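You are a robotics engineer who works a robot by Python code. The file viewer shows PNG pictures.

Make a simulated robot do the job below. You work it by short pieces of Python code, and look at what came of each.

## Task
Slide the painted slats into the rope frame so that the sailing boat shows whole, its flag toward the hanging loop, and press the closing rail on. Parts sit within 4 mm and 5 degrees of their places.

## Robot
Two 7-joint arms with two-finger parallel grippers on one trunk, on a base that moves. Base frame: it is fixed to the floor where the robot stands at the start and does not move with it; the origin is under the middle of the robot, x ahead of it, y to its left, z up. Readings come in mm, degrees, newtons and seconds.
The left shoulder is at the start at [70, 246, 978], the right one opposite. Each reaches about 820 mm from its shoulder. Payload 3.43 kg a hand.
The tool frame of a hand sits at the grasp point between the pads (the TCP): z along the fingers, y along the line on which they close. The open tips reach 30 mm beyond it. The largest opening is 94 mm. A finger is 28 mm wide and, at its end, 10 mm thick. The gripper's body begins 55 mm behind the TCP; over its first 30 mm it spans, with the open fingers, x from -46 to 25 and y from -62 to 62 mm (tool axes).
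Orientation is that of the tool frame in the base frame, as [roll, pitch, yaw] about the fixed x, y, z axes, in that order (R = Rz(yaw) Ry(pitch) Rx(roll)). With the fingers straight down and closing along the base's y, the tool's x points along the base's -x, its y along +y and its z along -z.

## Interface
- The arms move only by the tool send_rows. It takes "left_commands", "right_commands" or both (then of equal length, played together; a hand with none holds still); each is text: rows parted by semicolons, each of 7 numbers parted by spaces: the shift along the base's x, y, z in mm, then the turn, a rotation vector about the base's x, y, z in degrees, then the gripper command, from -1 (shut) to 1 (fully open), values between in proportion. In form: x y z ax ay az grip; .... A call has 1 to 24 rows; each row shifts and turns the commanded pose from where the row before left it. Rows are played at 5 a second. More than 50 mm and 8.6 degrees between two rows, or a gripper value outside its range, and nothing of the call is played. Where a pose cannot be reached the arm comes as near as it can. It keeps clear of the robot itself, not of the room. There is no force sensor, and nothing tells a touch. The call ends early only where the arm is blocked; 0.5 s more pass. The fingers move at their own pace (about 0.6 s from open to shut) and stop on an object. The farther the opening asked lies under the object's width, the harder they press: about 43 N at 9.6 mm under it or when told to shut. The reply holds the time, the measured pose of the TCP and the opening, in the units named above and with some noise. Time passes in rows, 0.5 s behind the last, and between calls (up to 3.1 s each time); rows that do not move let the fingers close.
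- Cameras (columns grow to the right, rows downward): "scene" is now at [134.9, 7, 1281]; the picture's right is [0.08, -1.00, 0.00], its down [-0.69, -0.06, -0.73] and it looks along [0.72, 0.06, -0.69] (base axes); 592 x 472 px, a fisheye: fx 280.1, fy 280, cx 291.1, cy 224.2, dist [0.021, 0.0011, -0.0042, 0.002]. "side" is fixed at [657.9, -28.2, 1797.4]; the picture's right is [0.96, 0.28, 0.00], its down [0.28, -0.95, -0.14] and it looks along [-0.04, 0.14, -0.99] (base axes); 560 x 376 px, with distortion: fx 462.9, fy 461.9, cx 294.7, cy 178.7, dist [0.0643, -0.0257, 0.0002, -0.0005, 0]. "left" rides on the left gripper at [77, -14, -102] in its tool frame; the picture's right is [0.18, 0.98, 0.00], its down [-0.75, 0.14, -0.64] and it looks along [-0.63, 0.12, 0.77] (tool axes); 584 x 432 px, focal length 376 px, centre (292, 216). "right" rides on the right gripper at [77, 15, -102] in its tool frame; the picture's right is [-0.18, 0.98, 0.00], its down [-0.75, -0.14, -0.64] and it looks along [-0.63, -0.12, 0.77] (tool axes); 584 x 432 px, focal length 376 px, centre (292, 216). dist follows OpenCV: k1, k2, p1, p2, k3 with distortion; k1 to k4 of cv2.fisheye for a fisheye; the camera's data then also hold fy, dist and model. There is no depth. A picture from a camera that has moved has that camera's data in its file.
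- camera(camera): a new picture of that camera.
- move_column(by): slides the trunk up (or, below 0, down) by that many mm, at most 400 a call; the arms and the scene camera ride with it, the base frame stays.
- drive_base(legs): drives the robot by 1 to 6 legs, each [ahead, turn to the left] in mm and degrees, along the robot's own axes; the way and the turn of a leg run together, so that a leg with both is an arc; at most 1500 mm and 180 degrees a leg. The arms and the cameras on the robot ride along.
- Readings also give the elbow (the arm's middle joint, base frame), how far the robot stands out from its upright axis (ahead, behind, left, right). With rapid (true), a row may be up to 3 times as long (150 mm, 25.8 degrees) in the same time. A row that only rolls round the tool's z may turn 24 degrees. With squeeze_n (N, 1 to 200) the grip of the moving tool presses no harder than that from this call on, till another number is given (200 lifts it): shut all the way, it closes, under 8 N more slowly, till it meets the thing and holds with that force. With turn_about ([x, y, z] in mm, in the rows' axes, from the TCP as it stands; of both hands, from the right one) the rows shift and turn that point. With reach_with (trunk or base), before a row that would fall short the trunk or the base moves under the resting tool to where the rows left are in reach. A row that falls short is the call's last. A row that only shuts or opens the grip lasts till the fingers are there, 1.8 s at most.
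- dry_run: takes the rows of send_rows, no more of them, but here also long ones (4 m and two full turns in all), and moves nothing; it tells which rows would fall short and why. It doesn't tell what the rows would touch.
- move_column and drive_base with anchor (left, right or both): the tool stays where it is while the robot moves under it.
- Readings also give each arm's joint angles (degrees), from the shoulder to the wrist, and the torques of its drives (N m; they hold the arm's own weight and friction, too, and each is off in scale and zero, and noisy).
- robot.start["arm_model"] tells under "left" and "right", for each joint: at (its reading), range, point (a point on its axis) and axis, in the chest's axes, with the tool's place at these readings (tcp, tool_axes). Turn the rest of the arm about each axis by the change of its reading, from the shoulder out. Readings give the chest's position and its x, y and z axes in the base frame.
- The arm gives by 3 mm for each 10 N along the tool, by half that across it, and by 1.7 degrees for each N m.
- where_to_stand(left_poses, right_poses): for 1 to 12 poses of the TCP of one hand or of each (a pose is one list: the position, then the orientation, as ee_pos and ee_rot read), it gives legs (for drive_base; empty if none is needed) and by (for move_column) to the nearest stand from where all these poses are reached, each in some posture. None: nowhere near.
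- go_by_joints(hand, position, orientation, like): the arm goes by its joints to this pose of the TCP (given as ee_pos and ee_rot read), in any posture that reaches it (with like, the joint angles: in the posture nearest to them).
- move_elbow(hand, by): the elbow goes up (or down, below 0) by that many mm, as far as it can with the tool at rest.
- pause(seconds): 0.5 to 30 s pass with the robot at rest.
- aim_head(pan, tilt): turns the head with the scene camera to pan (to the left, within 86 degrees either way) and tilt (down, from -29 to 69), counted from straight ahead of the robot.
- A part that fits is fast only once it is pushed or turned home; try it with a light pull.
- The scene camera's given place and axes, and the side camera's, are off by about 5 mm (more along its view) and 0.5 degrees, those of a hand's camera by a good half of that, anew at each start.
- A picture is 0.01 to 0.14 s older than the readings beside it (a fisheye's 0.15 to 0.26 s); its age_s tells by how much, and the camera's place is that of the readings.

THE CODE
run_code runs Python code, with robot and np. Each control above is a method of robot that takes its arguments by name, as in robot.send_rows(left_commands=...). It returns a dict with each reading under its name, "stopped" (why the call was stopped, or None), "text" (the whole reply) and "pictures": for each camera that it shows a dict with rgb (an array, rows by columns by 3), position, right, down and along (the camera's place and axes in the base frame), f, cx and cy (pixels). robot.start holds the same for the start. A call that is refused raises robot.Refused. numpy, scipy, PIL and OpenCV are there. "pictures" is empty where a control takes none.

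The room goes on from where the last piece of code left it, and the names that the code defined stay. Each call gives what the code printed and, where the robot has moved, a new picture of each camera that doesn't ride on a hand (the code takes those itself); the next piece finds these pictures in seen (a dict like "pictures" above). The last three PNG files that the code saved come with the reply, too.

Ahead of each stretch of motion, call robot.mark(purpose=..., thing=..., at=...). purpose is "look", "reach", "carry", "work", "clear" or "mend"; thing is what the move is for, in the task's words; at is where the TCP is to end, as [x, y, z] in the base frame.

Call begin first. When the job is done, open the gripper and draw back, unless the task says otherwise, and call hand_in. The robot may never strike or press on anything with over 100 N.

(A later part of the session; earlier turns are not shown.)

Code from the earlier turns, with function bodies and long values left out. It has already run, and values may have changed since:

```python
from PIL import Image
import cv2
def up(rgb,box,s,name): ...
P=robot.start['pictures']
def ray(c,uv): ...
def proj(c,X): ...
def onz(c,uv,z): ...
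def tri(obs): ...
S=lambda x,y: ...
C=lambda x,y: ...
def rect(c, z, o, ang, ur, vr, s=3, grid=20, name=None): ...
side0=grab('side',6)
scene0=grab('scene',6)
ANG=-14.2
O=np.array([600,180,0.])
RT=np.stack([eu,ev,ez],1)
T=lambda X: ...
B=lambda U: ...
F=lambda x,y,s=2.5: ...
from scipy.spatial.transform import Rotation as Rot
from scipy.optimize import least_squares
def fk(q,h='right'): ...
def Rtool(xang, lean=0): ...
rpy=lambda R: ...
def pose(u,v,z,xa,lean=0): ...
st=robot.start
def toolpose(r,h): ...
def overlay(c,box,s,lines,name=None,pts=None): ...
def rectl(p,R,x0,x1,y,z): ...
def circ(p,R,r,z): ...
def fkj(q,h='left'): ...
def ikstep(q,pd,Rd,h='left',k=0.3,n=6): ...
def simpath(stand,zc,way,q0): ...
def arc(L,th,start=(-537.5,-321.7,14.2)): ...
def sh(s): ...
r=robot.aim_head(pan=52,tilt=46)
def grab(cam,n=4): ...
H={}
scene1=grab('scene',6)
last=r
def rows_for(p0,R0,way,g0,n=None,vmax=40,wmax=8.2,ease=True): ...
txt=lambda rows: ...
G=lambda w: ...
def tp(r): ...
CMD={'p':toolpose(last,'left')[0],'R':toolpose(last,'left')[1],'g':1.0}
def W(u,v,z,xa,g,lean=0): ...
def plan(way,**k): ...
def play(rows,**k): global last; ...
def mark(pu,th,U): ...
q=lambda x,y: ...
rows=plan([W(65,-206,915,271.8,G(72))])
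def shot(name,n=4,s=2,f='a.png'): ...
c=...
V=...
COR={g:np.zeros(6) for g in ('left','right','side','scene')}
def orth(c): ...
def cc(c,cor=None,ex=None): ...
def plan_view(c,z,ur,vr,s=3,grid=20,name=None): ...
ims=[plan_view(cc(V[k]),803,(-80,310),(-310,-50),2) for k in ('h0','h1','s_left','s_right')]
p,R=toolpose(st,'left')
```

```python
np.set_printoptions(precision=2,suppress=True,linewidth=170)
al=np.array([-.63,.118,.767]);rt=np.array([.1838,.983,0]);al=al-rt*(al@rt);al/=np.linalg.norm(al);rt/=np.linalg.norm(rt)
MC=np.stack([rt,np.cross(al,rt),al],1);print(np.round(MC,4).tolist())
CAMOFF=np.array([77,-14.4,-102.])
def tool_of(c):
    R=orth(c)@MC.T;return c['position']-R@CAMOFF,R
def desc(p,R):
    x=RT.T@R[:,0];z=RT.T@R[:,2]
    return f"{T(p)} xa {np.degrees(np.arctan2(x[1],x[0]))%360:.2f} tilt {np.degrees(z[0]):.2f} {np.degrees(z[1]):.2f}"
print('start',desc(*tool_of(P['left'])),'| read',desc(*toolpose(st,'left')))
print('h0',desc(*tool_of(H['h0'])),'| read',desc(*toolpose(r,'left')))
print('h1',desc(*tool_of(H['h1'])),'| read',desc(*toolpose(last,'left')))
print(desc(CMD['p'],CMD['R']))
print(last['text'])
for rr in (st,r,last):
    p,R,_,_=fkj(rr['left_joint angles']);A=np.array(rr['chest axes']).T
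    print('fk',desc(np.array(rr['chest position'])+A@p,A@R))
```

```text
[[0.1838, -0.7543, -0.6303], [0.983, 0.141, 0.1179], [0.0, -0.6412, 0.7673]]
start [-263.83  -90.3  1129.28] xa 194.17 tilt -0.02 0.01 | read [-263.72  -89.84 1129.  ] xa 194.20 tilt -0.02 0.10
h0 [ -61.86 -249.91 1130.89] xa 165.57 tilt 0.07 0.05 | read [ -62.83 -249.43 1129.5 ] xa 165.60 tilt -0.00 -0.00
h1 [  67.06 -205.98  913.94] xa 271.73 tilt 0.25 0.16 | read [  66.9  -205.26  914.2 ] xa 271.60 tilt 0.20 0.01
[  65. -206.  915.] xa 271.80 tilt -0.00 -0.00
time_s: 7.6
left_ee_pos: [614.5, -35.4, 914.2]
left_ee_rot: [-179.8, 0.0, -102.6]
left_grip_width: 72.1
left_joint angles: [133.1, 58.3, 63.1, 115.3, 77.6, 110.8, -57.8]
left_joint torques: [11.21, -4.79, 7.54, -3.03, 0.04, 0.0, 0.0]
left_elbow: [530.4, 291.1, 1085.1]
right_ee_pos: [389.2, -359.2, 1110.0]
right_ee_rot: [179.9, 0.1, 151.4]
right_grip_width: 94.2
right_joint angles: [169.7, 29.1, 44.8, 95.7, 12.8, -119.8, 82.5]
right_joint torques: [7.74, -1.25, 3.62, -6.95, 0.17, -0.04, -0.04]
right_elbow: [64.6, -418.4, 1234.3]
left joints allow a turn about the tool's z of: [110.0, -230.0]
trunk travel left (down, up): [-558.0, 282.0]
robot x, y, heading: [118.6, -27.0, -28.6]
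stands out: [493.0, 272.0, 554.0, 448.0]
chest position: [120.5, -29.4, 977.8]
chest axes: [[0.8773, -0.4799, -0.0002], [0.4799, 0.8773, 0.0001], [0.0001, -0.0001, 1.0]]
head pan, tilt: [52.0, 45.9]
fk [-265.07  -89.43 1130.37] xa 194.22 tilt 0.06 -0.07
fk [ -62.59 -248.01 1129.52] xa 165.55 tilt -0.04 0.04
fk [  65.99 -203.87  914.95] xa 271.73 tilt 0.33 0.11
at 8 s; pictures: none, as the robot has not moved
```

```python
from scipy.ndimage import gaussian_filter,map_coordinates
def sample(c,U):
    uv=proj(c,B(U.reshape(-1,3))).reshape(U.shape[:-1]+(2,)).astype(np.float32)
    return cv2.remap(c['rgb'].astype(np.float32),uv[...,0],uv[...,1],cv2.INTER_CUBIC)
def gridU(u,v,z,hu,hv,s):
    a=np.arange(-hu,hu+1e-6,1/s);b=np.arange(-hv,hv+1e-6,1/s);A,Bb=np.meshgrid(a,b,indexing='ij')
    return np.stack([u+A,v+Bb,np.full(A.shape,z)],-1)
def match(cref,c,u,v,z,hu,hv,srch=9,s=3):
    a=gaussian_filter(sample(cref,gridU(u,v,z,hu,hv,s)),(1.5,1.5,0));b=gaussian_filter(sample(c,gridU(u,v,z,hu+srch,hv+srch,s)),(1.5,1.5,0))
    m=cv2.matchTemplate(b,a,cv2.TM_CCOEFF_NORMED);i,j=np.unravel_index(m.argmax(),m.shape)
    if i in(0,m.shape[0]-1) or j in(0,m.shape[1]-1): return None,0
    w=m[i-1:i+2,j-1:j+2];g=np.array([w[2,1]-w[0,1],w[1,2]-w[1,0]])/2
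    Hs=np.array([[w[2,1]-2*w[1,1]+w[0,1],(w[2,2]+w[0,0]-w[0,2]-w[2,0])/4],[0,w[1,2]-2*w[1,1]+w[1,0]]]);Hs[1,0]=Hs[0,1]
    d=np.clip(-np.linalg.solve(Hs,g),-1,1)
    return np.array([u+(i+d[0])/s-srch,v+(j+d[1])/s-srch,z]),m.max()
# features as seen in h0 (z 803): name:(u,v,hu,hv,views)
FE={'Bflag':(56,-192,13,24,'h1 side0 scene0 scene1'),'Bsail':(75,-203,10,16,'h1 side0 scene0 scene1'),
'Ateal':(-20,-145,13,14,'s_right side0 scene0 scene1 s_left'),'Amast':(-18,-207,11,12,'h1 side0 scene0 scene1'),'Ared':(-26,-254,12,14,'h1 s_right side0 scene0 scene1'),
'C1':(152,-172,14,14,'h1x side0 scene0 scene1'),'C2':(157,-244,14,18,'s_right side0 scene0 scene1'),'C3':(148,-204,13,20,'h1 s_right side0 scene0 scene1'),
'D1':(262,-200,19,38,'side0 scene0 scene1')}
OBS=[];ZT=803.
PIX0={k:proj(V['h0'],B([f[0],f[1],803]))[0] for k,f in FE.items()}
def collect(srch):
    OBS=[]
    for k,(u,v,hu,hv,vs) in FE.items():
        OBS.append((k,'h0',PIX0[k]));u,v,_=T(onz(cc(V['h0']),PIX0[k],ZT))[0]
        for w in vs.split():
            if w not in V: continue
            X,sc=match(cc(V['h0']),cc(V[w]),u,v,ZT,hu,hv,srch)
            if X is not None and sc>.8: OBS.append((k,w,proj(cc(V[w]),B(X))[0]))
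            else: print('miss',k,w,round(float(sc),2))
    return OBS
def ba(OBS):
    global ZT
    names=sorted({o[0] for o in OBS});gs=list(COR);vs=[k for k in V if any(o[1]==k for o in OBS)]
    X0=np.array([T(onz(cc(V['h0']),PIX0[k],ZT))[0,:2] for k in names])
    x0=np.r_[ZT,X0.ravel(),np.concatenate([COR[g] for g in gs]),np.zeros(6*len(vs))]
    n=len(names)
    def un(x): return x[0],x[1:1+2*n].reshape(n,2),x[1+2*n:1+2*n+24].reshape(4,6),x[1+2*n+24:].reshape(-1,6)
    def res(x):
        z,X,co,ex=un(x);out=[]
        for i,w in enumerate(vs):
            c=cc(V[w],co[gs.index(V[w]['grp'])],ex[i]);ob=[o for o in OBS if o[1]==w]
            out.append(((proj(c,B([[*X[names.index(o[0])],z] for o in ob]))-[o[2] for o in ob])/.25).ravel())
            out.append(ex[i]/[.7,.7,.7,.08,.08,.08])
        for i,g in enumerate(gs): out.append(co[i]/(np.array([3,3,5,.3,.3,.3])*(.55 if g in('left','right') else 1)))
        return np.concatenate(out)
    s=least_squares(res,x0,loss='soft_l1');z,X,co,ex=un(s.x);ZT=z
    for i,g in enumerate(gs): COR[g]=co[i]
    for i,w in enumerate(vs): V[w]['ex']=ex[i]
    cov=np.linalg.inv(s.jac.T@s.jac)
    print('z',z,'+-',cov[0,0]**.5,'cost',s.cost,len(s.fun));print(COR);print(dict(zip(names,X)));print({w:ex[i] for i,w in enumerate(vs)})
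for sr in (11,4,3):
    OBS=collect(sr);ba(OBS)
```

```text
miss Ared scene0 0.0
z 811.6744272975528 +- 2.2353734353319132 cost 29.137576685559473 156
{'left': array([-0.07,  0.03,  7.35, -0.02,  0.19, -0.04]), 'right': array([-0.07,  1.07, -0.63, -0.15, -0.04,  0.02]), 'side': array([-0.97, -0.48, -1.09,  0.06, -0.11,  0.03]), 'scene': array([-0.72,  2.14, -3.19,  0.13,  0.06,  0.45])}
{'Amast': array([ -17.2 , -208.02]), 'Ared': array([ -24.83, -252.04]), 'Ateal': array([ -19.16, -147.99]), 'Bflag': array([  54.21, -193.41]), 'Bsail': array([  72.39, -203.84]), 'C1': array([ 147.1 , -173.86]), 'C2': array([ 151.99, -243.11]), 'C3': array([ 143.68, -204.48]), 'D1': array([ 252.98, -200.57])}
{'s_left': array([ 0.16, -0.09,  0.04,  0.01,  0.02,  0.01]), 's_right': array([-0.01,  0.17, -0.04, -0.03, -0.01,  0.  ]), 'h0': array([-0.13, -0.13,  0.45,  0.01, -0.03,  0.01]), 'h1': array([-0.04,  0.23, -0.27, -0.02,  0.05, -0.03]), 'side0': array([-0.05, -0.03, -0.02,  0.  , -0.01,  0.  ]), 'scene0': array([-0.05,  0.02, -0.18,  0.02, -0.01, -0.02]), 'scene1': array([ 0.01,  0.08,  0.12, -0.01,  0.02,  0.04])}
z 811.7675750389906 +- 2.256410745951346 cost 38.33630541011519 158
{'left': array([-0.07,  0.13,  7.09, -0.02,  0.2 , -0.06]), 'right': array([ 0.01,  1.17, -0.66, -0.15, -0.05,  0.01]), 'side': array([-0.75, -0.33, -0.85,  0.07, -0.13,  0.01]), 'scene': array([-0.88,  2.84, -2.93,  0.2 ,  0.08,  0.47])}
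{'Amast': array([ -17.35, -208.21]), 'Ared': array([ -24.62, -252.17]), 'Ateal': array([ -19.1 , -147.93]), 'Bflag': array([  54.23, -193.3 ]), 'Bsail': array([  72.48, -203.86]), 'C1': array([ 147.09, -173.81]), 'C2': array([ 151.99, -243.12]), 'C3': array([ 143.67, -204.54]), 'D1': array([ 253.6 , -200.46])}
{'s_left': array([ 0.19, -0.07,  0.05,  0.01,  0.02,  0.01]), 's_right': array([ 0.  ,  0.18, -0.04, -0.03, -0.01,  0.  ]), 'h0': array([-0.18, -0.11,  0.41, -0.  , -0.03,  0.01]), 'h1': array([-0.02,  0.21, -0.26, -0.01,  0.04, -0.03]), 'side0': array([-0.04, -0.02, -0.02,  0.  , -0.01,  0.  ]), 'scene0': array([-0.11,  0.05, -0.15,  0.02, -0.02, -0.01]), 'scene1': array([ 0.06,  0.06,  0.1 , -0.01,  0.02,  0.03])}
miss Ared h1 0.0
z 812.21545579295 +- 2.2215802279675403 cost 8.710224556469356 156
{'left': array([ 0.34,  0.05,  7.98, -0.04,  0.09,  0.02]), 'right': array([-0.85,  1.67, -0.5 , -0.11,  0.02, -0.02]), 'side': array([-0.74, -0.25,  0.46,  0.06, -0.14,  0.03]), 'scene': array([-0.19,  1.9 , -3.19,  0.14,  0.03,  0.53])}
{'Amast': array([ -17.01, -207.91]), 'Ared': array([ -24.72, -253.07]), 'Ateal': array([ -19.05, -148.15]), 'Bflag': array([  54.24, -193.28]), 'Bsail': array([  72.34, -203.83]), 'C1': array([ 146.82, -174.05]), 'C2': array([ 151.67, -243.27]), 'C3': array([ 143.13, -204.71]), 'D1': array([ 253.04, -200.74])}
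{'s_left': array([ 0.14,  0.06,  0.05, -0.01,  0.02, -0.  ]), 's_right': array([-0.14,  0.22, -0.03, -0.02,  0.01, -0.01]), 'h0': array([-0.07, -0.21,  0.23,  0.01,  0.  , -0.02]), 'h1': array([-0.  ,  0.16, -0.1 , -0.01, -0.  ,  0.03]), 'side0': array([-0.04, -0.01,  0.01,  0.  , -0.01,  0.  ]), 'scene0': array([-0.07,  0.03, -0.18,  0.02, -0.02, -0.02]), 'scene1': array([ 0.06,  0.06,  0.12, -0.01,  0.02,  0.04])}
at 8 s; pictures: none, as the robot has not moved
```

```python
def crop(c,cx,cy,h=45,s=7,pts=None,hy=None,gamma=1):
    hy=hy or h;x0,y0=int(cx-h),int(cy-hy)
    im=np.array(Image.fromarray(c['rgb']).crop((x0,y0,x0+2*h,y0+2*hy)).resize((2*h*s,2*hy*s),Image.BICUBIC))
    if gamma!=1: im=(255*(im/255.)**gamma).astype(np.uint8)
    for x in range((x0//10+1)*10,x0+2*h,10):
        X=int((x-x0+.5)*s);cv2.line(im,(X,0),(X,6),(255,255,0),1);cv2.putText(im,str(x),(X-11,18),0,.38,(255,255,0),1)
    for y in range((y0//10+1)*10,y0+2*hy,10):
        Y=int((y-y0+.5)*s);cv2.line(im,(0,Y),(6,Y),(255,255,0),1);cv2.putText(im,str(y),(8,Y+4),0,.38,(255,255,0),1)
    if pts is not None:
        for x,y in pts: cv2.drawMarker(im,(int(round((x-x0+.5)*s-.5)),int(round((y-y0+.5)*s-.5))),(0,255,0),cv2.MARKER_CROSS,7,1)
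    return im
def toolcam(cor):
    c=dict(position=CAMOFF,right=MC[:,0],down=MC[:,1],along=MC[:,2],f=376.,cx=292.,cy=216.);return cc(c,cor,np.zeros(6))
def tips(w,cor): return proj(toolcam(cor),[[x,y*w/2,30] for y in(-1,1) for x in(14,-14)])
for k,w,f in(('h0',93.8,'a.png'),('h1',72.1,'b.png')):
    t=tips(w,COR['left']);print(t,tips(w,np.zeros(6)))
    Image.fromarray(np.hstack([crop(H[k],*(t[:2].mean(0)+[-10,15]),45,7,t,hy=70),crop(H[k],*(t[2:].mean(0)+[10,15]),45,7,t,hy=70)])).save(f)
```

```text
[[163.59  94.2 ]
 [165.8  162.94]
 [420.91 139.26]
 [394.21 198.09]] [[172.69 101.67]
 [173.79 166.  ]
 [415.48 143.76]
 [390.68 199.32]]
[[195.61  99.81]
 [193.99 167.28]
 [393.27 134.42]
 [369.46 194.28]] [[202.76 106.88]
 [200.45 170.09]
 [389.26 139.21]
 [367.08 195.69]]
at 8 s; pictures: a.png, b.png
```

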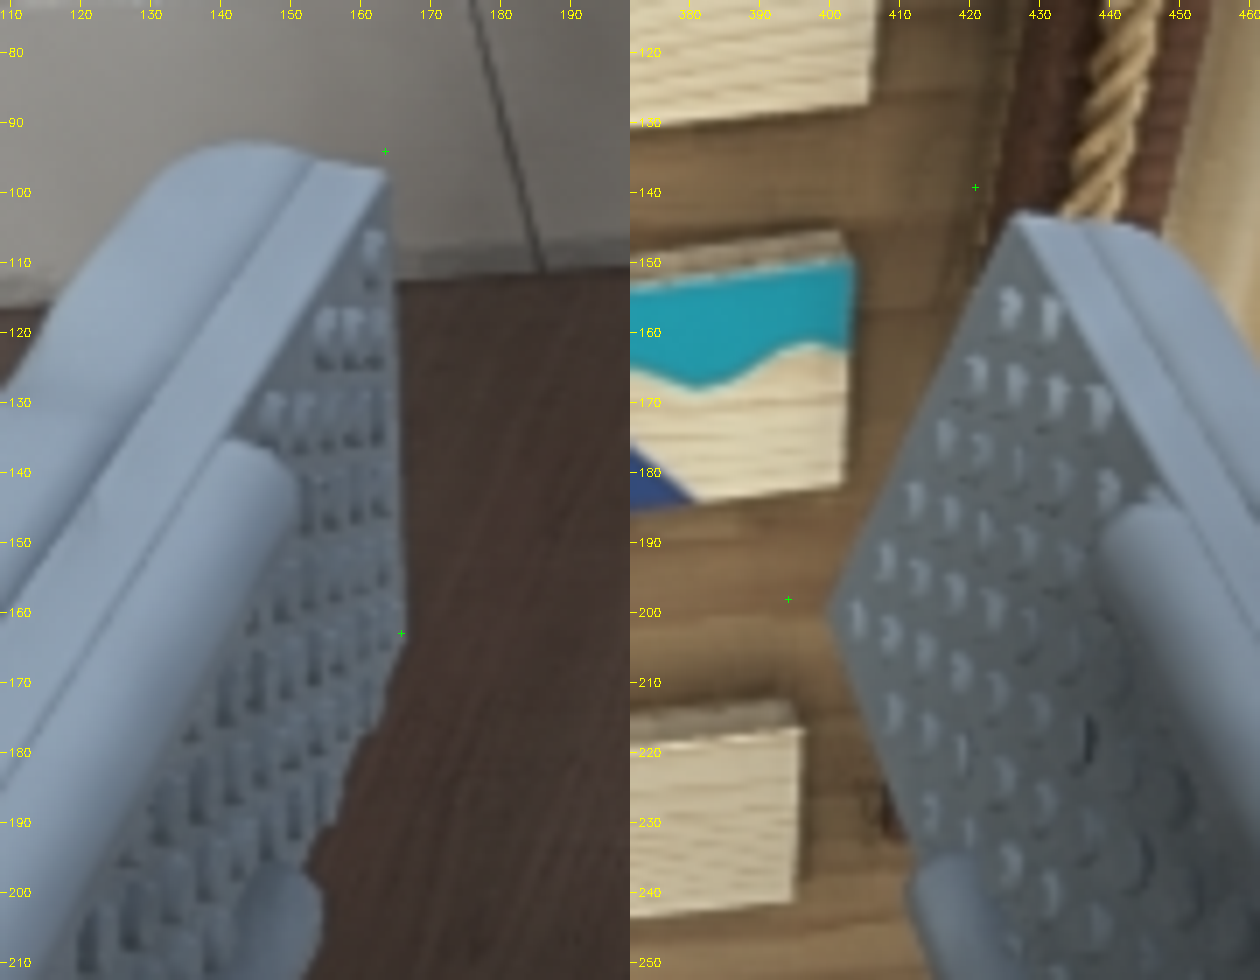

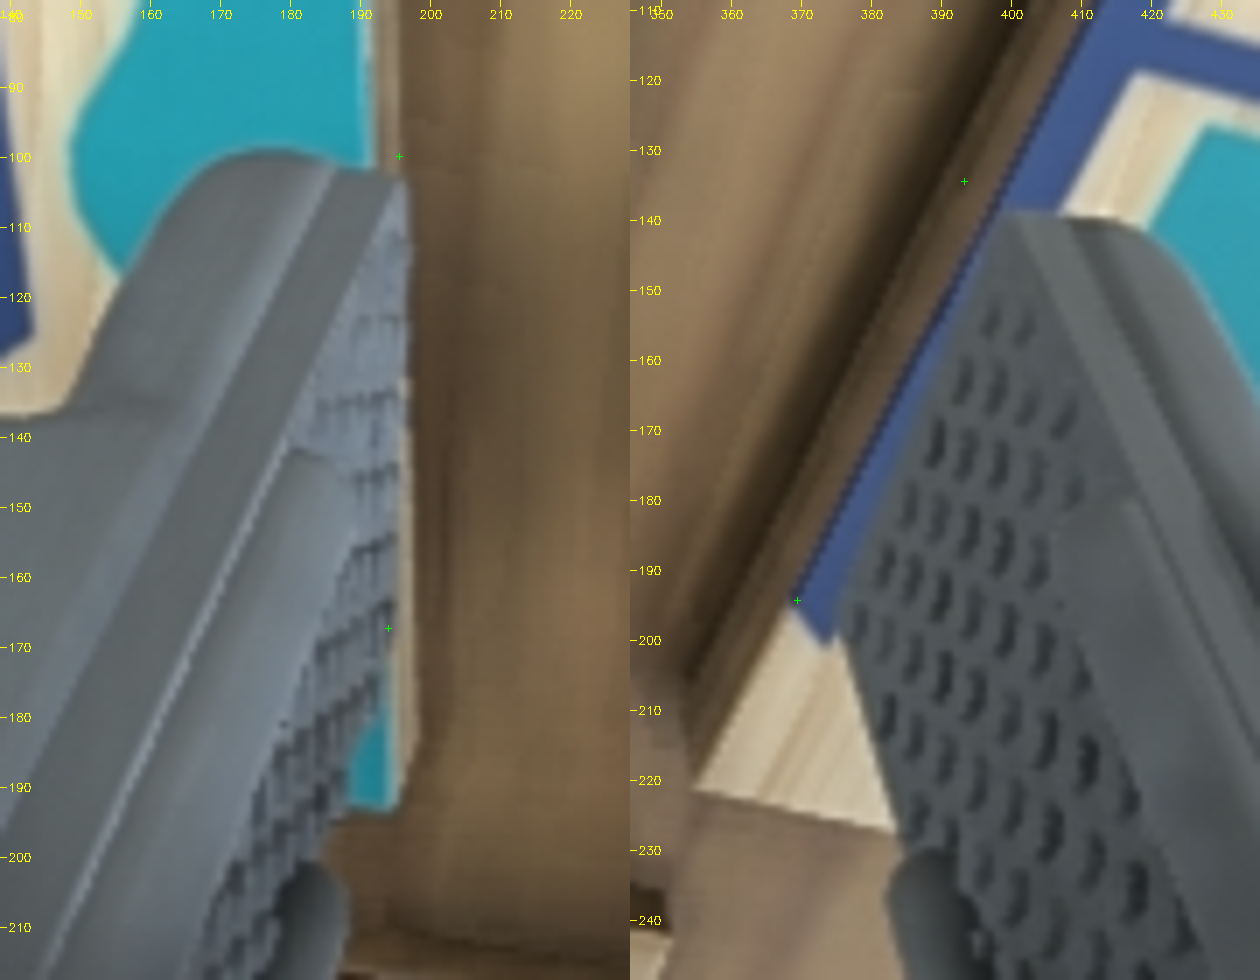

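```python
FT=[(93.8,np.array([(164.0,97.0),(166.4,163.5),(426.6,143.0),(400.0,200.5)])),(72.1,np.array([(196.2,102.7),(194.5,168),(398.8,138.6),(375.0,196.5)]))]
def fres(cor,gap,hw):
    out=[]
    for w,px in FT:
        e=(proj(toolcam(cor),[[x,y*(w+gap)/2,30] for y in(-1,1) for x in(hw,-hw)])-px)/np.array([[.4,.4],[.4,1.2],[.4,.4],[.4,1.]]);out.append(e.ravel())
    return np.r_[np.concatenate(out),gap/1.5,(hw-14)/.7]
s=least_squares(lambda x:np.r_[fres(x[:6],x[6],x[7]),x[3:6]/.2],np.r_[np.zeros(7),14]);print(s.x,s.cost,np.sqrt(np.diag(np.linalg.inv(s.jac.T@s.jac))))
def ba(OBS):
    global ZT,XF
    names=sorted({o[0] for o in OBS});gs=list(COR);vs=[k for k in V if any(o[1]==k for o in OBS)]
    X0=np.array([T(onz(cc(V['h0']),PIX0[k],ZT))[0,:2] for k in names])
    x0=np.r_[ZT,X0.ravel(),np.concatenate([COR[g] for g in gs]),np.zeros(6*len(vs)),0,14]
    n=len(names)
    def un(x): return x[0],x[1:1+2*n].reshape(n,2),x[1+2*n:1+2*n+24].reshape(4,6),x[1+2*n+24:-2].reshape(-1,6)
    def res(x):
        z,X,co,ex=un(x);out=[fres(co[0],x[-2],x[-1])]
        for i,w in enumerate(vs):
            c=cc(V[w],co[gs.index(V[w]['grp'])],ex[i]);ob=[o for o in OBS if o[1]==w]
            out.append(((proj(c,B([[*X[names.index(o[0])],z] for o in ob]))-[o[2] for o in ob])/.2).ravel())
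            out.append(ex[i]/[.7,.7,.7,.08,.08,.08])
        for i,g in enumerate(gs): out.append(co[i]/(np.array([3,3,10,.35,.35,.35])*(.6 if g in('left','right') else 1)))
        return np.concatenate(out)
    s=least_squares(res,x0,loss='soft_l1');z,X,co,ex=un(s.x);ZT=z
    for i,g in enumerate(gs): COR[g]=co[i]
    for i,w in enumerate(vs): V[w]['ex']=ex[i]
    cov=np.linalg.inv(s.jac.T@s.jac);XF=dict(zip(names,X))
    print('z',z,'+-',cov[0,0]**.5,'cost',s.cost,len(s.fun),s.x[-2:]);print(COR);print(XF);print({w:ex[i] for i,w in enumerate(vs)})
OBS=collect(3);ba(OBS)
plan_view(cc(V['h0']),ZT,(-70,300),(-300,110),3,name='a.png');plan_view(cc(V['h1']),ZT,(-70,180),(-270,-50),4.5,name='b.png');
```

```text
[-0.53 -0.96  9.23  0.01 -0.03 -0.09  1.35 13.53] 1.5582751635242607 [0.51 0.52 1.21 0.19 0.18 0.09 0.72 0.16]
miss Ared h1 0.0
z 810.2863101586281 +- 1.2989965137795758 cost 11.047302370599898 174 [ 1.45 13.54]
{'left': array([-1.26, -1.13,  9.09, -0.07,  0.23,  0.01]), 'right': array([-1.54,  1.39,  0.37, -0.12,  0.06, -0.09]), 'side': array([-0.4 , -0.11, -0.1 ,  0.05, -0.13, -0.04]), 'scene': array([ 0.61,  3.22, -3.  ,  0.19, -0.03,  0.5 ])}
{'Amast': array([ -16.44, -208.07]), 'Ared': array([ -24.1 , -253.34]), 'Ateal': array([ -18.53, -148.17]), 'Bflag': array([  55.02, -193.28]), 'Bsail': array([  73.19, -203.86]), 'C1': array([ 147.79, -173.88]), 'C2': array([ 152.7 , -243.27]), 'C3': array([ 144.07, -204.65]), 'D1': array([ 254.37, -200.48])}
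{'s_left': array([ 0.25,  0.04,  0.08, -0.01,  0.03,  0.  ]), 's_right': array([-0.18,  0.17,  0.  , -0.02,  0.01, -0.01]), 'h0': array([ 0.21,  0.03,  0.28, -0.02,  0.02, -0.  ]), 'h1': array([ 0.28, -0.02, -0.3 ,  0.  ,  0.01,  0.04]), 'side0': array([-0.02, -0.01, -0.  ,  0.  , -0.01, -0.  ]), 'scene0': array([-0.02,  0.1 , -0.24,  0.02, -0.02, -0.02]), 'scene1': array([ 0.06,  0.02,  0.22, -0.01,  0.02,  0.04])}
at 8 s; pictures: a.png, b.png
```

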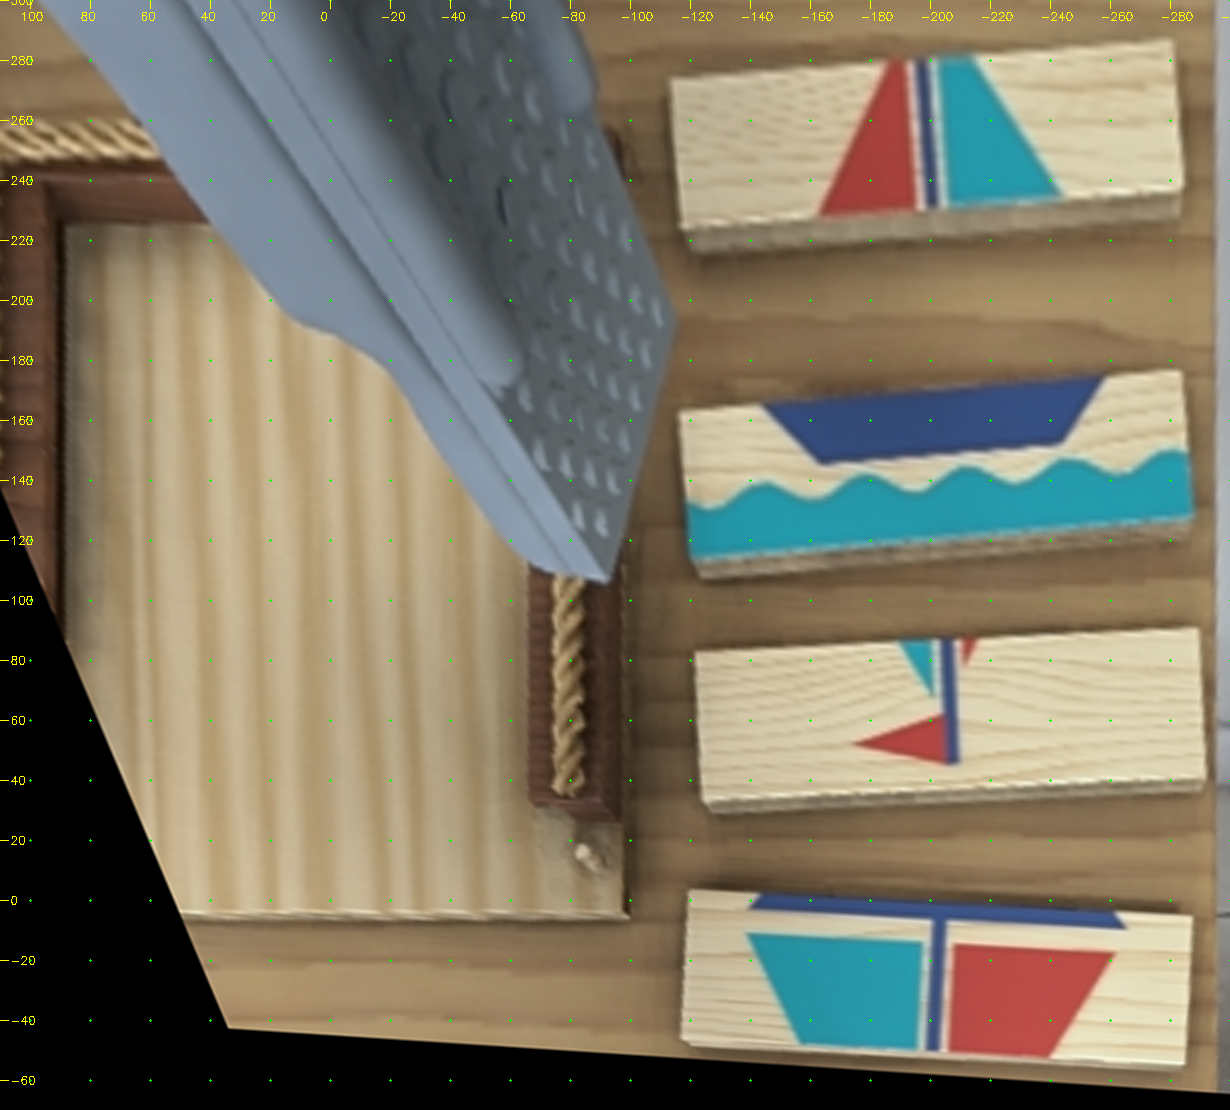

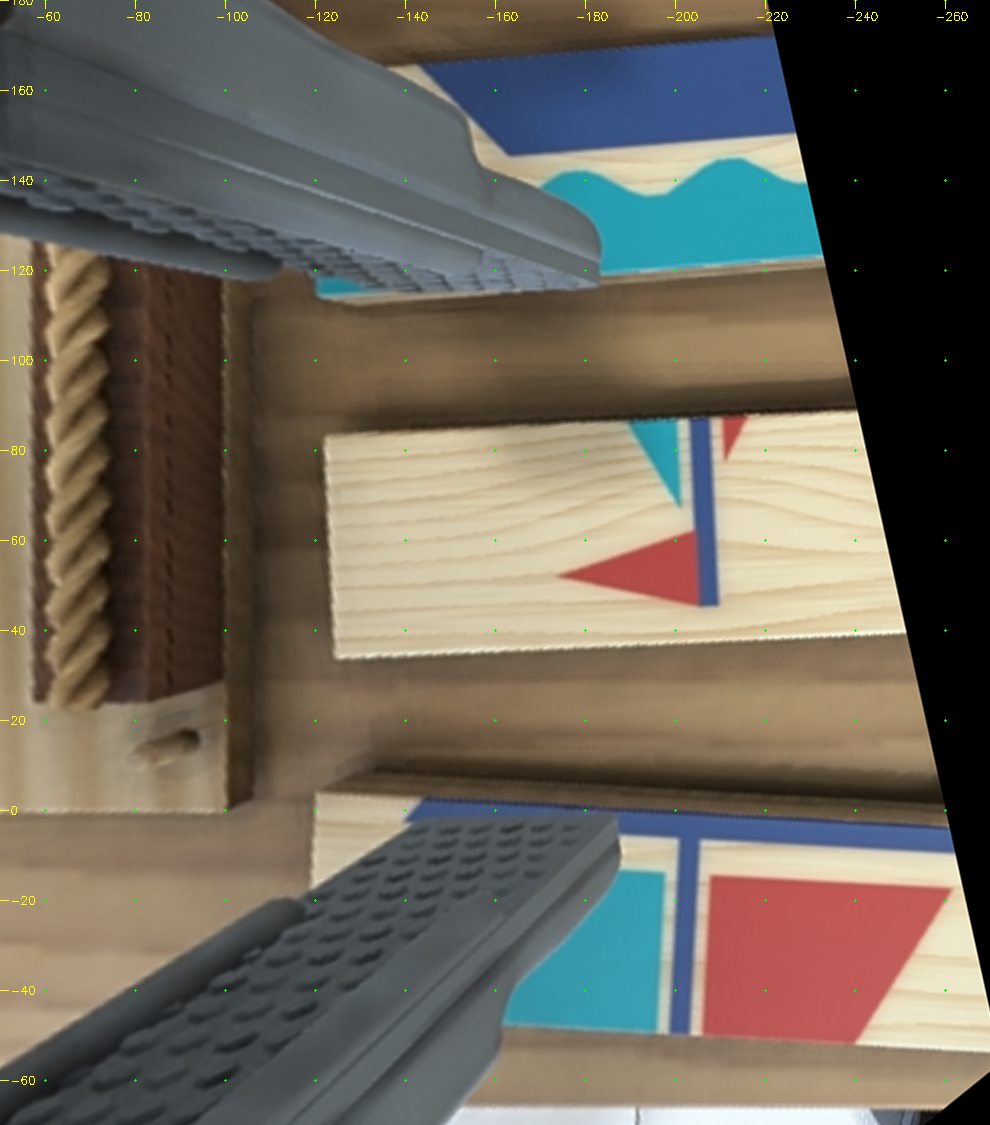

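```python
def at(k,U,h=25,s=12,pts=None,gamma=.7,hy=None):
    c=cc(V[k]);x,y=proj(c,B(U))[0]
    return crop(c,x,y,h,s,None if pts is None else proj(c,B(pts)),gamma=gamma,hy=hy)
Image.fromarray(np.vstack([np.hstack([at('h0',[22,-84,812]),at('s_right',[22,-84,812])]),np.hstack([at('s_left',[22,-84,812]),at('s_left',[22,96,812])])])).save('a.png')
Image.fromarray(np.vstack([np.hstack([at('h1',[22,-84,812],50,6),at('h0',[225,90,812],25,12)]),np.hstack([at('scene1',[22,-84,812],15,20),at('scene1',[22,96,812],15,20)])])).save('b.png')
```

```text
at 8 s; pictures: a.png, b.png
```

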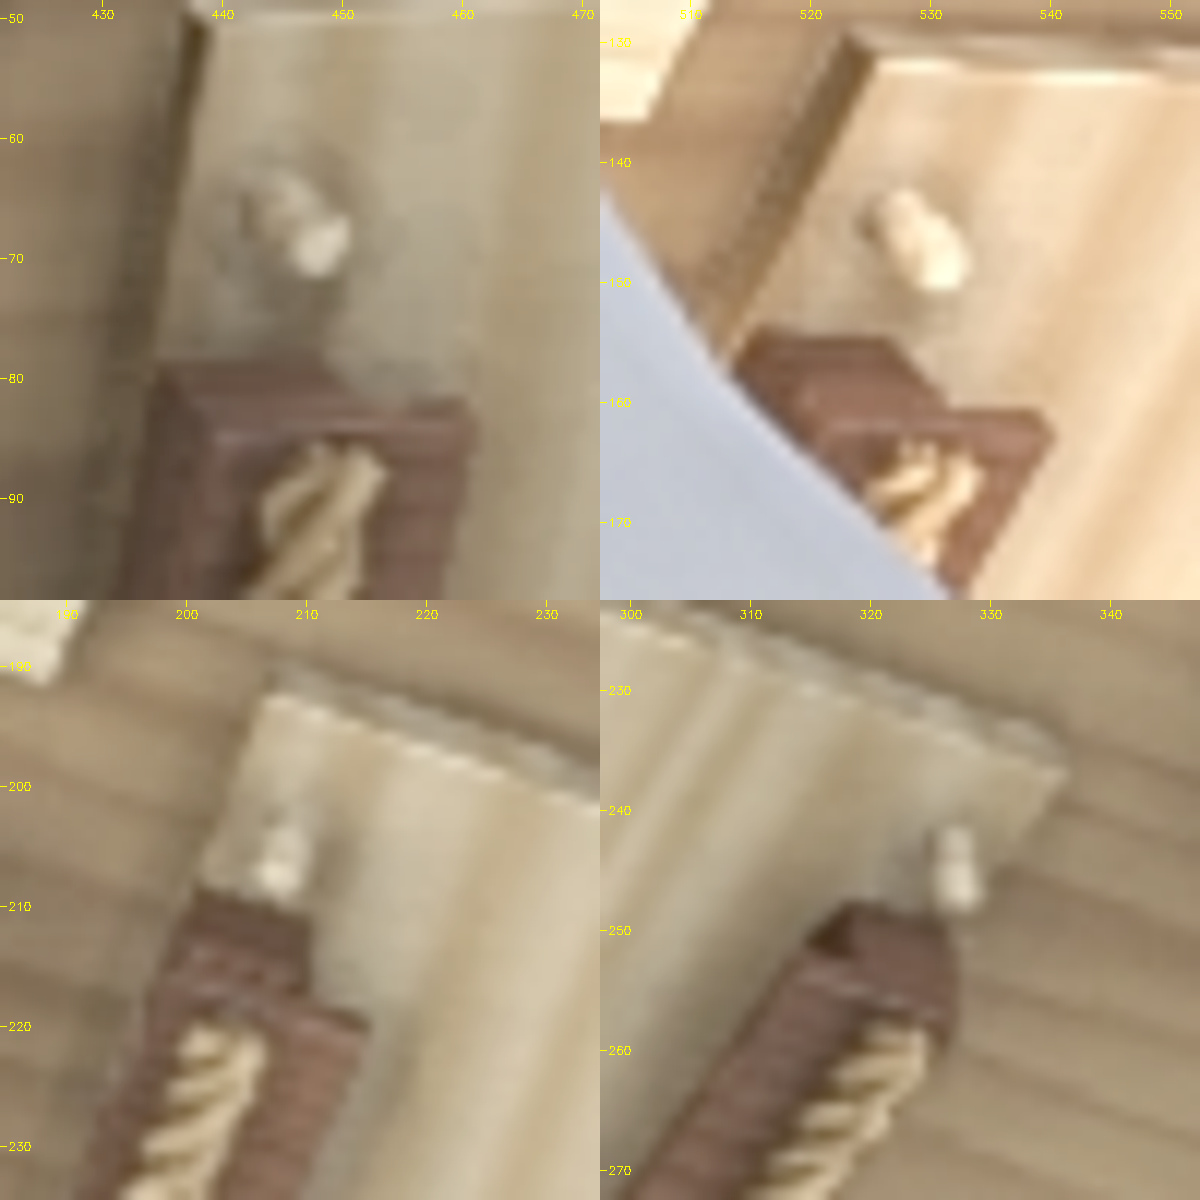

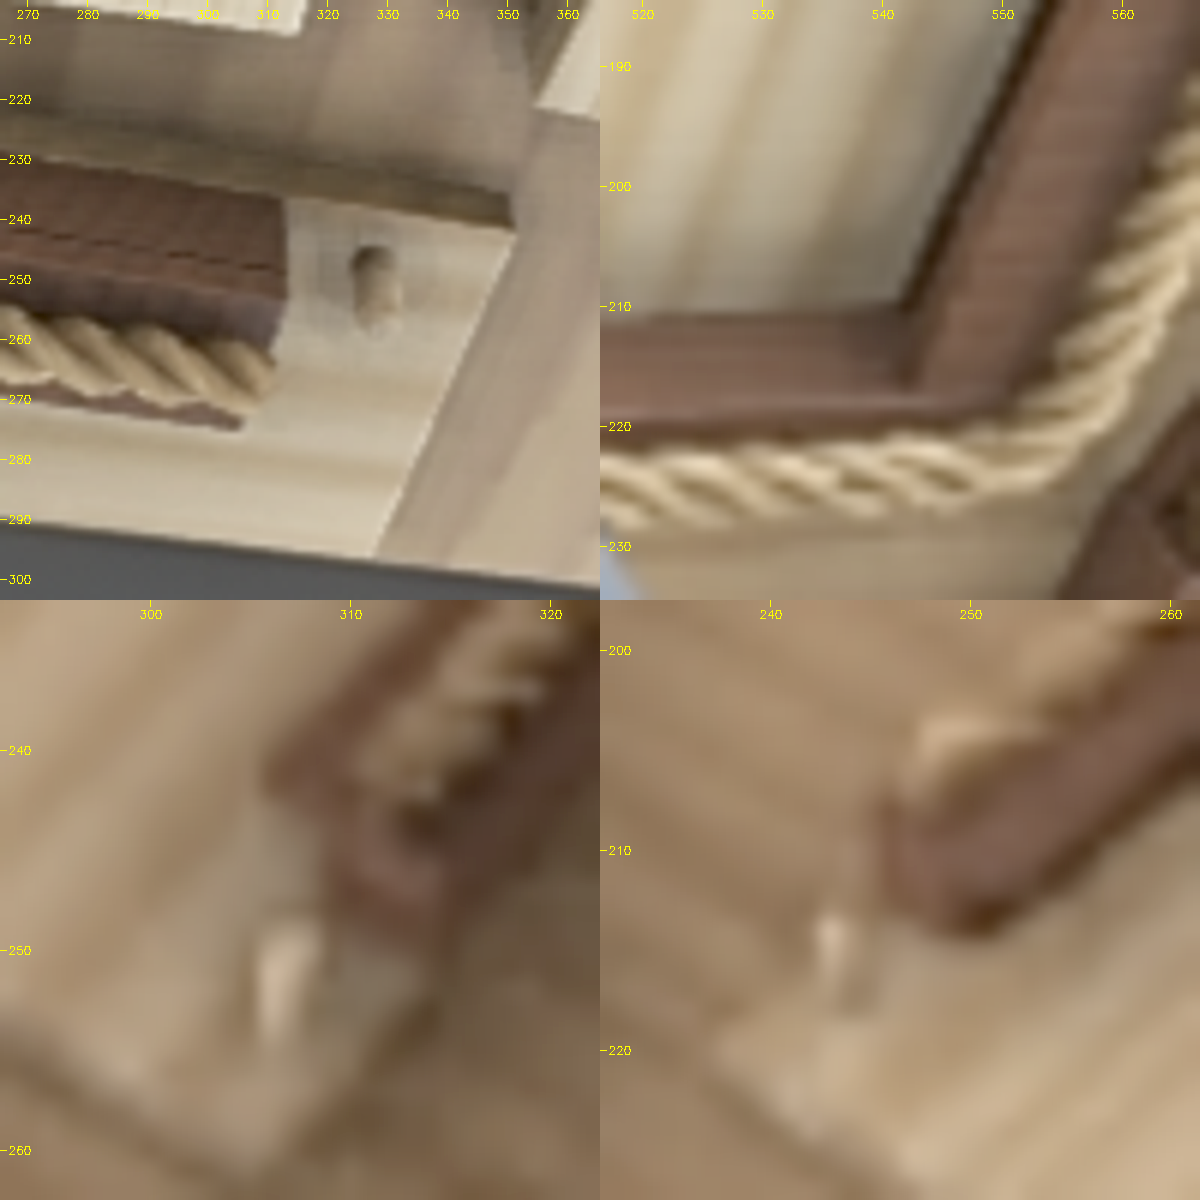

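```python
FM=dict(u0=-2,vc=5.6,yaw=0,hb=102,zb=806,ur=28,hg=86,hl=76,zl=818,zt=823,up=14,hp=94,zp=818,z0=800,ue=230)
def fpt(m,name,sg):
    d={'bt':(m['u0'],m['hb'],m['zb']),'bb':(m['u0'],m['hb'],m['z0']),'wob':(m['ur'],m['hb'],m['zb']),'wib':(m['ur'],m['hg'],m['zb']),'j':(m['ur'],m['hg'],m['zl']),
       'lb':(m['ur'],m['hl'],m['zl']),'lt':(m['ur'],m['hl'],m['zt']),'ot':(m['ur'],m['hb'],m['zt']),'pt':(m['up'],m['hp'],m['zp']),'pb':(m['up'],m['hp'],m['zb']),
       'et':(m['ue'],m['hl'],m['zt']),'eb':(m['ue'],m['hg'],m['zb'])}[name]
    return fr(m,d[0],sg*d[1],d[2])
def fr(m,u,v,z):
    a=np.radians(m['yaw']);return np.array([u*np.cos(a)-v*np.sin(a),m['vc']+u*np.sin(a)+v*np.cos(a),z])
PK=[('h0',-1,dict(bt=(439.2,50),wob=(434.6,78.7),wib=(448.3,78.3),lt=(461.3,83.9),lb=(460.5,81.7),ot=(438.8,84.9),pt=(448.2,68.9))),
('s_right',-1,dict(bt=(525.4,131.3),bb=(523.3,129.2),wob=(515.6,153.8),wib=(526.9,154.8),j=(531.7,160.5),lb=(538.8,160.7),lt=(540.7,162.8),pt=(531,148.8))),
('s_left',-1,dict(bt=(206.3,192.3),wob=(200.9,208.5),wib=(210.4,210.5),j=(210.3,217.7),lb=(215.5,219.1),pt=(207.8,207.7))),
('s_left',1,dict(bt=(336.5,236.9),wib=(317.8,247.5),wob=(326.3,249),lb=(313.9,251.3),j=(318.8,252.1),ot=(327.6,256.8),pt=(327.5,246.9))),
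('h1',-1,dict(bt=(351.5,242.3),bb=(350.5,235.8),wob=(312.8,236.8),ot=(313.3,253.5),lt=(305.7,275.3),pb=(327.3,247.2),pt=(328.7,256.2))),
('h0',1,dict(et=(542.5,217.7),eb=(541.7,209.8)))]
def fitframe(PK,sig=(.5,.5,.5,.05,.05,.05)):
    ks=list(FM);vs=sorted({p[0] for p in PK})
    def res(x):
        m=dict(zip(ks,x));ex=x[len(ks):].reshape(-1,6);out=[(ex/sig).ravel()]
        for w,sg,d in PK:
            c=cc(V[w],None,V[w].get('ex',0)+ex[vs.index(w)]);out.append(((proj(c,B([fpt(m,n,sg) for n in d]))-list(d.values()))/.5).ravel())
        return np.concatenate(out)
    s=least_squares(res,np.r_[list(FM.values()),np.zeros(6*len(vs))],loss='soft_l1');sd=np.sqrt(np.diag(np.linalg.inv(s.jac.T@s.jac)))
    print('cost',s.cost,len(s.fun));print({k:(round(float(a),2),round(float(b),2)) for k,a,b in zip(ks,s.x,sd)});print(dict(zip(vs,s.x[len(ks):].reshape(-1,6))))
    FM.update(zip(ks,s.x));return dict(zip(vs,s.x[len(ks):].reshape(-1,6)))
_=fitframe(PK)
```

```text
cost 19.281526008315854 98
{'u0': (-3.19, 0.56), 'vc': (4.93, 0.77), 'yaw': (0.47, 0.18), 'hb': (101.13, 0.38), 'zb': (806.33, 0.86), 'ur': (27.05, 0.53), 'hg': (85.89, 0.41), 'hl': (77.51, 0.37), 'zl': (819.43, 0.94), 'zt': (823.79, 0.83), 'up': (13.18, 0.56), 'hp': (92.79, 0.49), 'zp': (816.59, 0.97), 'z0': (799.15, 0.98), 'ue': (229.66, 1.16)}
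{'h0': array([-0.22,  0.07,  0.08, -0.01, -0.01, -0.01]), 'h1': array([ 0.13,  0.15, -0.08, -0.01,  0.01,  0.  ]), 's_left': array([ 0.39,  0.38,  0.12, -0.04,  0.04,  0.  ]), 's_right': array([-0.25, -0.29,  0.11,  0.02, -0.03, -0.02])}
at 8 s; pictures: none, as the robot has not moved
```

```python
play(plan([W(60.2,-206.6,880,272.7,G(70)),W(60.2,-206.6,834,272.7,G(70))],vmax=25))
c=shot('h2');V['h2']=dict(c,grp='left');print(desc(*tool_of(c)))
plan_view(cc(V['h2']),ZT,(-30,150),(-280,-110),5,name='b.png');
```

```text
uvz [  61.35 -206.56  834.8 ] xa 272.50 tilt(u,v) -0.00 -0.00 w 70.2 q [124.8, 60.3, 60.0, 120.3, 74.3, 99.4, -48.9] tq [10.38, -3.04, 7.54, -2.34, 0.0, -0.13, 0.08] stop None | cmd [  60.2 -206.6  834. ]
[  60.75 -207.78  836.85] xa 272.66 tilt -0.03 -0.04
at 9 s; pictures: scene, side, a.png, b.png
```

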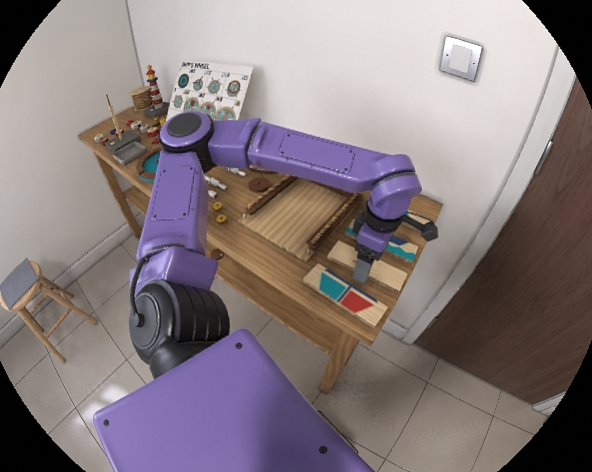

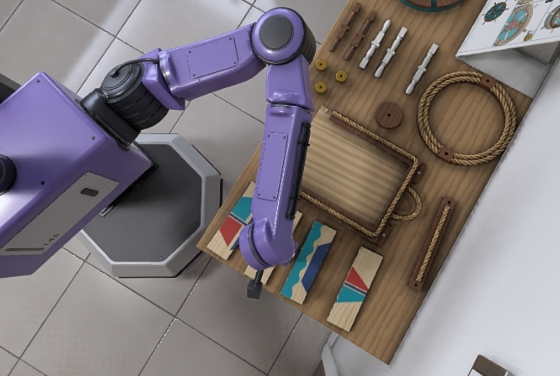

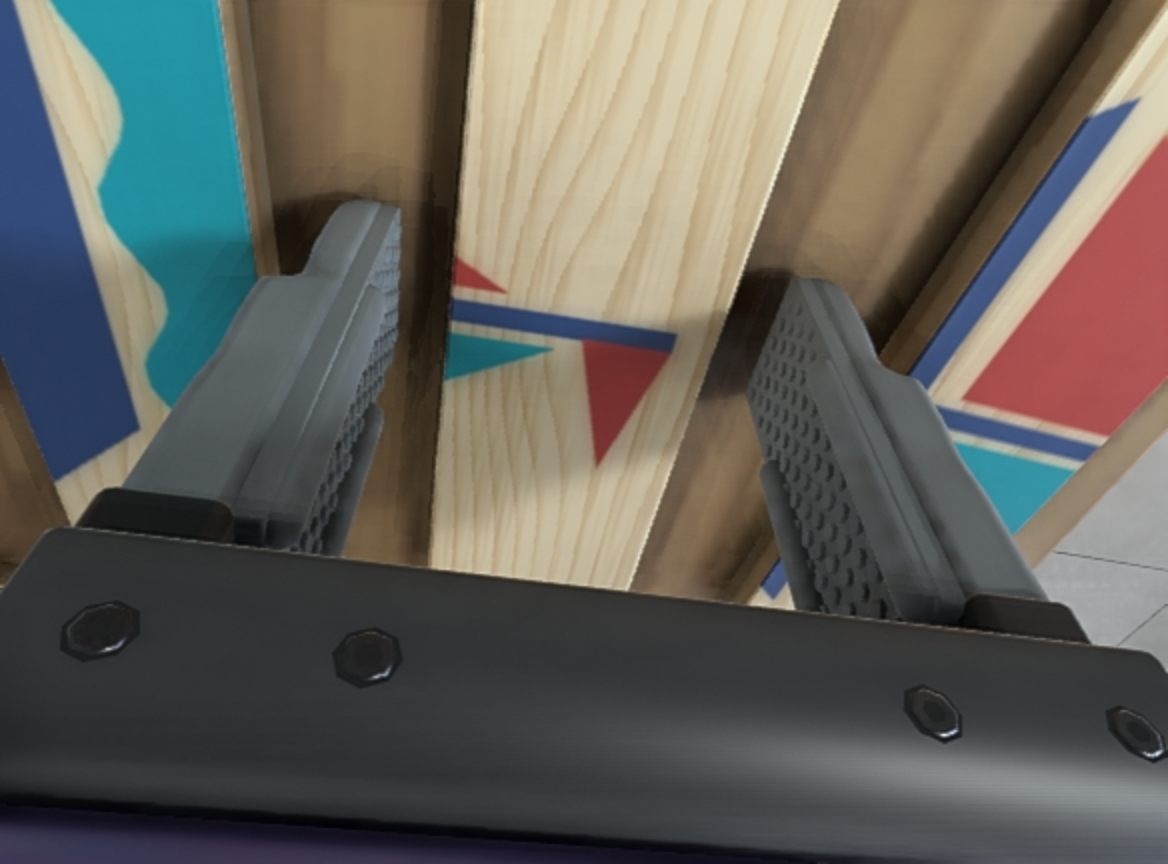

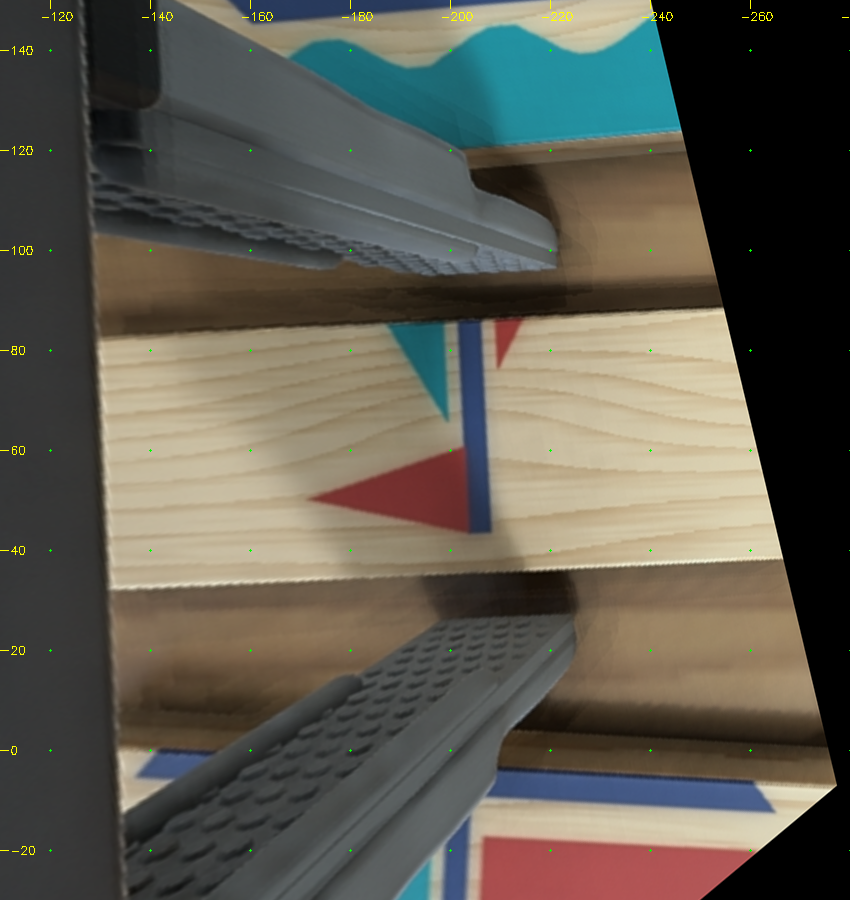

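```python
def locate(k,patches,srch=6,sig=(1.3,1.3,1.3,.12,.12,.12),thr=.8,verbose=True):
    V[k]['ex']=np.zeros(6)
    for it,sr in enumerate((srch,2.5,2)):
        Xs=[];px=[]
        for ref,u,v,z,hu,hv in patches:
            X,sc=match(cc(V[ref]),cc(V[k]),u,v,z,hu,hv,sr,4)
            if X is not None and sc>thr: Xs.append(B([u,v,z]));px.append(proj(cc(V[k]),B(X))[0])
            elif it==2: print('miss',u,v,round(float(sc),2))
        s=least_squares(lambda e:np.r_[((proj(cc(V[k],None,e),Xs)-px)/.3).ravel(),e/sig],V[k]['ex'],loss='soft_l1');V[k]['ex']=s.x
    if verbose: print('ex',s.x,'sd',np.sqrt(np.diag(np.linalg.inv(s.jac.T@s.jac))),'res',s.fun[:-6]*.3)
    print('true tool',desc(*true_tool(k)))
def true_tool(k):
    c=cc(V[k]);t=toolcam(COR['left']);R=orth(c)@orth(t).T;return c['position']-R@t['position'],R
locate('h2',[('h1',54,-185,ZT,10,12),('h1',52,-204,ZT,10,8),('h1',76,-203,ZT,8,14),('h1',-15,-208,ZT,6,8),('h1',141,-210,ZT,7,14),('h0',140,-228,ZT,7,7),('h0',-15,-255,ZT,7,7)])
print('h1',desc(*true_tool('h1')))
```

```text
miss -15 -255 0.0
ex [-1.22 -1.91  1.54 -0.04  0.    0.18] sd [0.29 0.32 0.19 0.13 0.1  0.07] res [ 0.    0.76 -0.39 -0.68  0.04 -0.05  0.1   0.08 -0.37 -0.23  0.89  0.16]
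true tool [  62.01 -207.9   834.5 ] xa 272.52 tilt -0.16 -0.03
h1 [  66.8  -206.26  914.15] xa 271.70 tilt 0.22 0.15
at 9 s; pictures: none, as the robot has not moved
```

```python
def drow(du=0,dv=0,dz=0,yaw=0,g=None): return [*(RT@np.array([du,dv,dz])),0,0,yaw,CMD['g'] if g is None else g]
play(np.array([drow(0,.8,-2,.1,G(62)),drow(g=-1)]))
c=shot('h3');V['h3']=dict(c,grp='left');print(desc(*tool_of(c)))
locate('h3',[('h2',-15,-208,ZT,6,8),('h2',141,-210,ZT,7,14),('h2',140,-228,ZT,7,7),('h2',-12,-255,ZT,6,6),('h2',145,-175,ZT,6,6)])
```

```text
uvz [  60.66 -205.09  834.8 ] xa 272.50 tilt(u,v) 0.10 0.00 w 48.8 q [124.8, 60.6, 59.8, 120.5, 74.1, 99.3, -48.9] tq [9.98, -3.84, 6.84, -2.32, 0.03, -0.1, 0.05] stop None | cmd [  60.2 -205.8  832. ]
[  60.49 -206.5   834.99] xa 272.52 tilt 0.08 -0.07
miss -12 -255 0.0
ex [-1.32 -1.19  0.72  0.02 -0.02  0.09] sd [0.34 0.29 0.12 0.11 0.1  0.05] res [-0.05  0.08 -0.02 -0.02 -0.04 -0.04  0.1  -0.02]
true tool [  61.93 -206.67  833.65] xa 272.44 tilt 0.04 -0.09
at 10 s; pictures: scene, side, a.png
```

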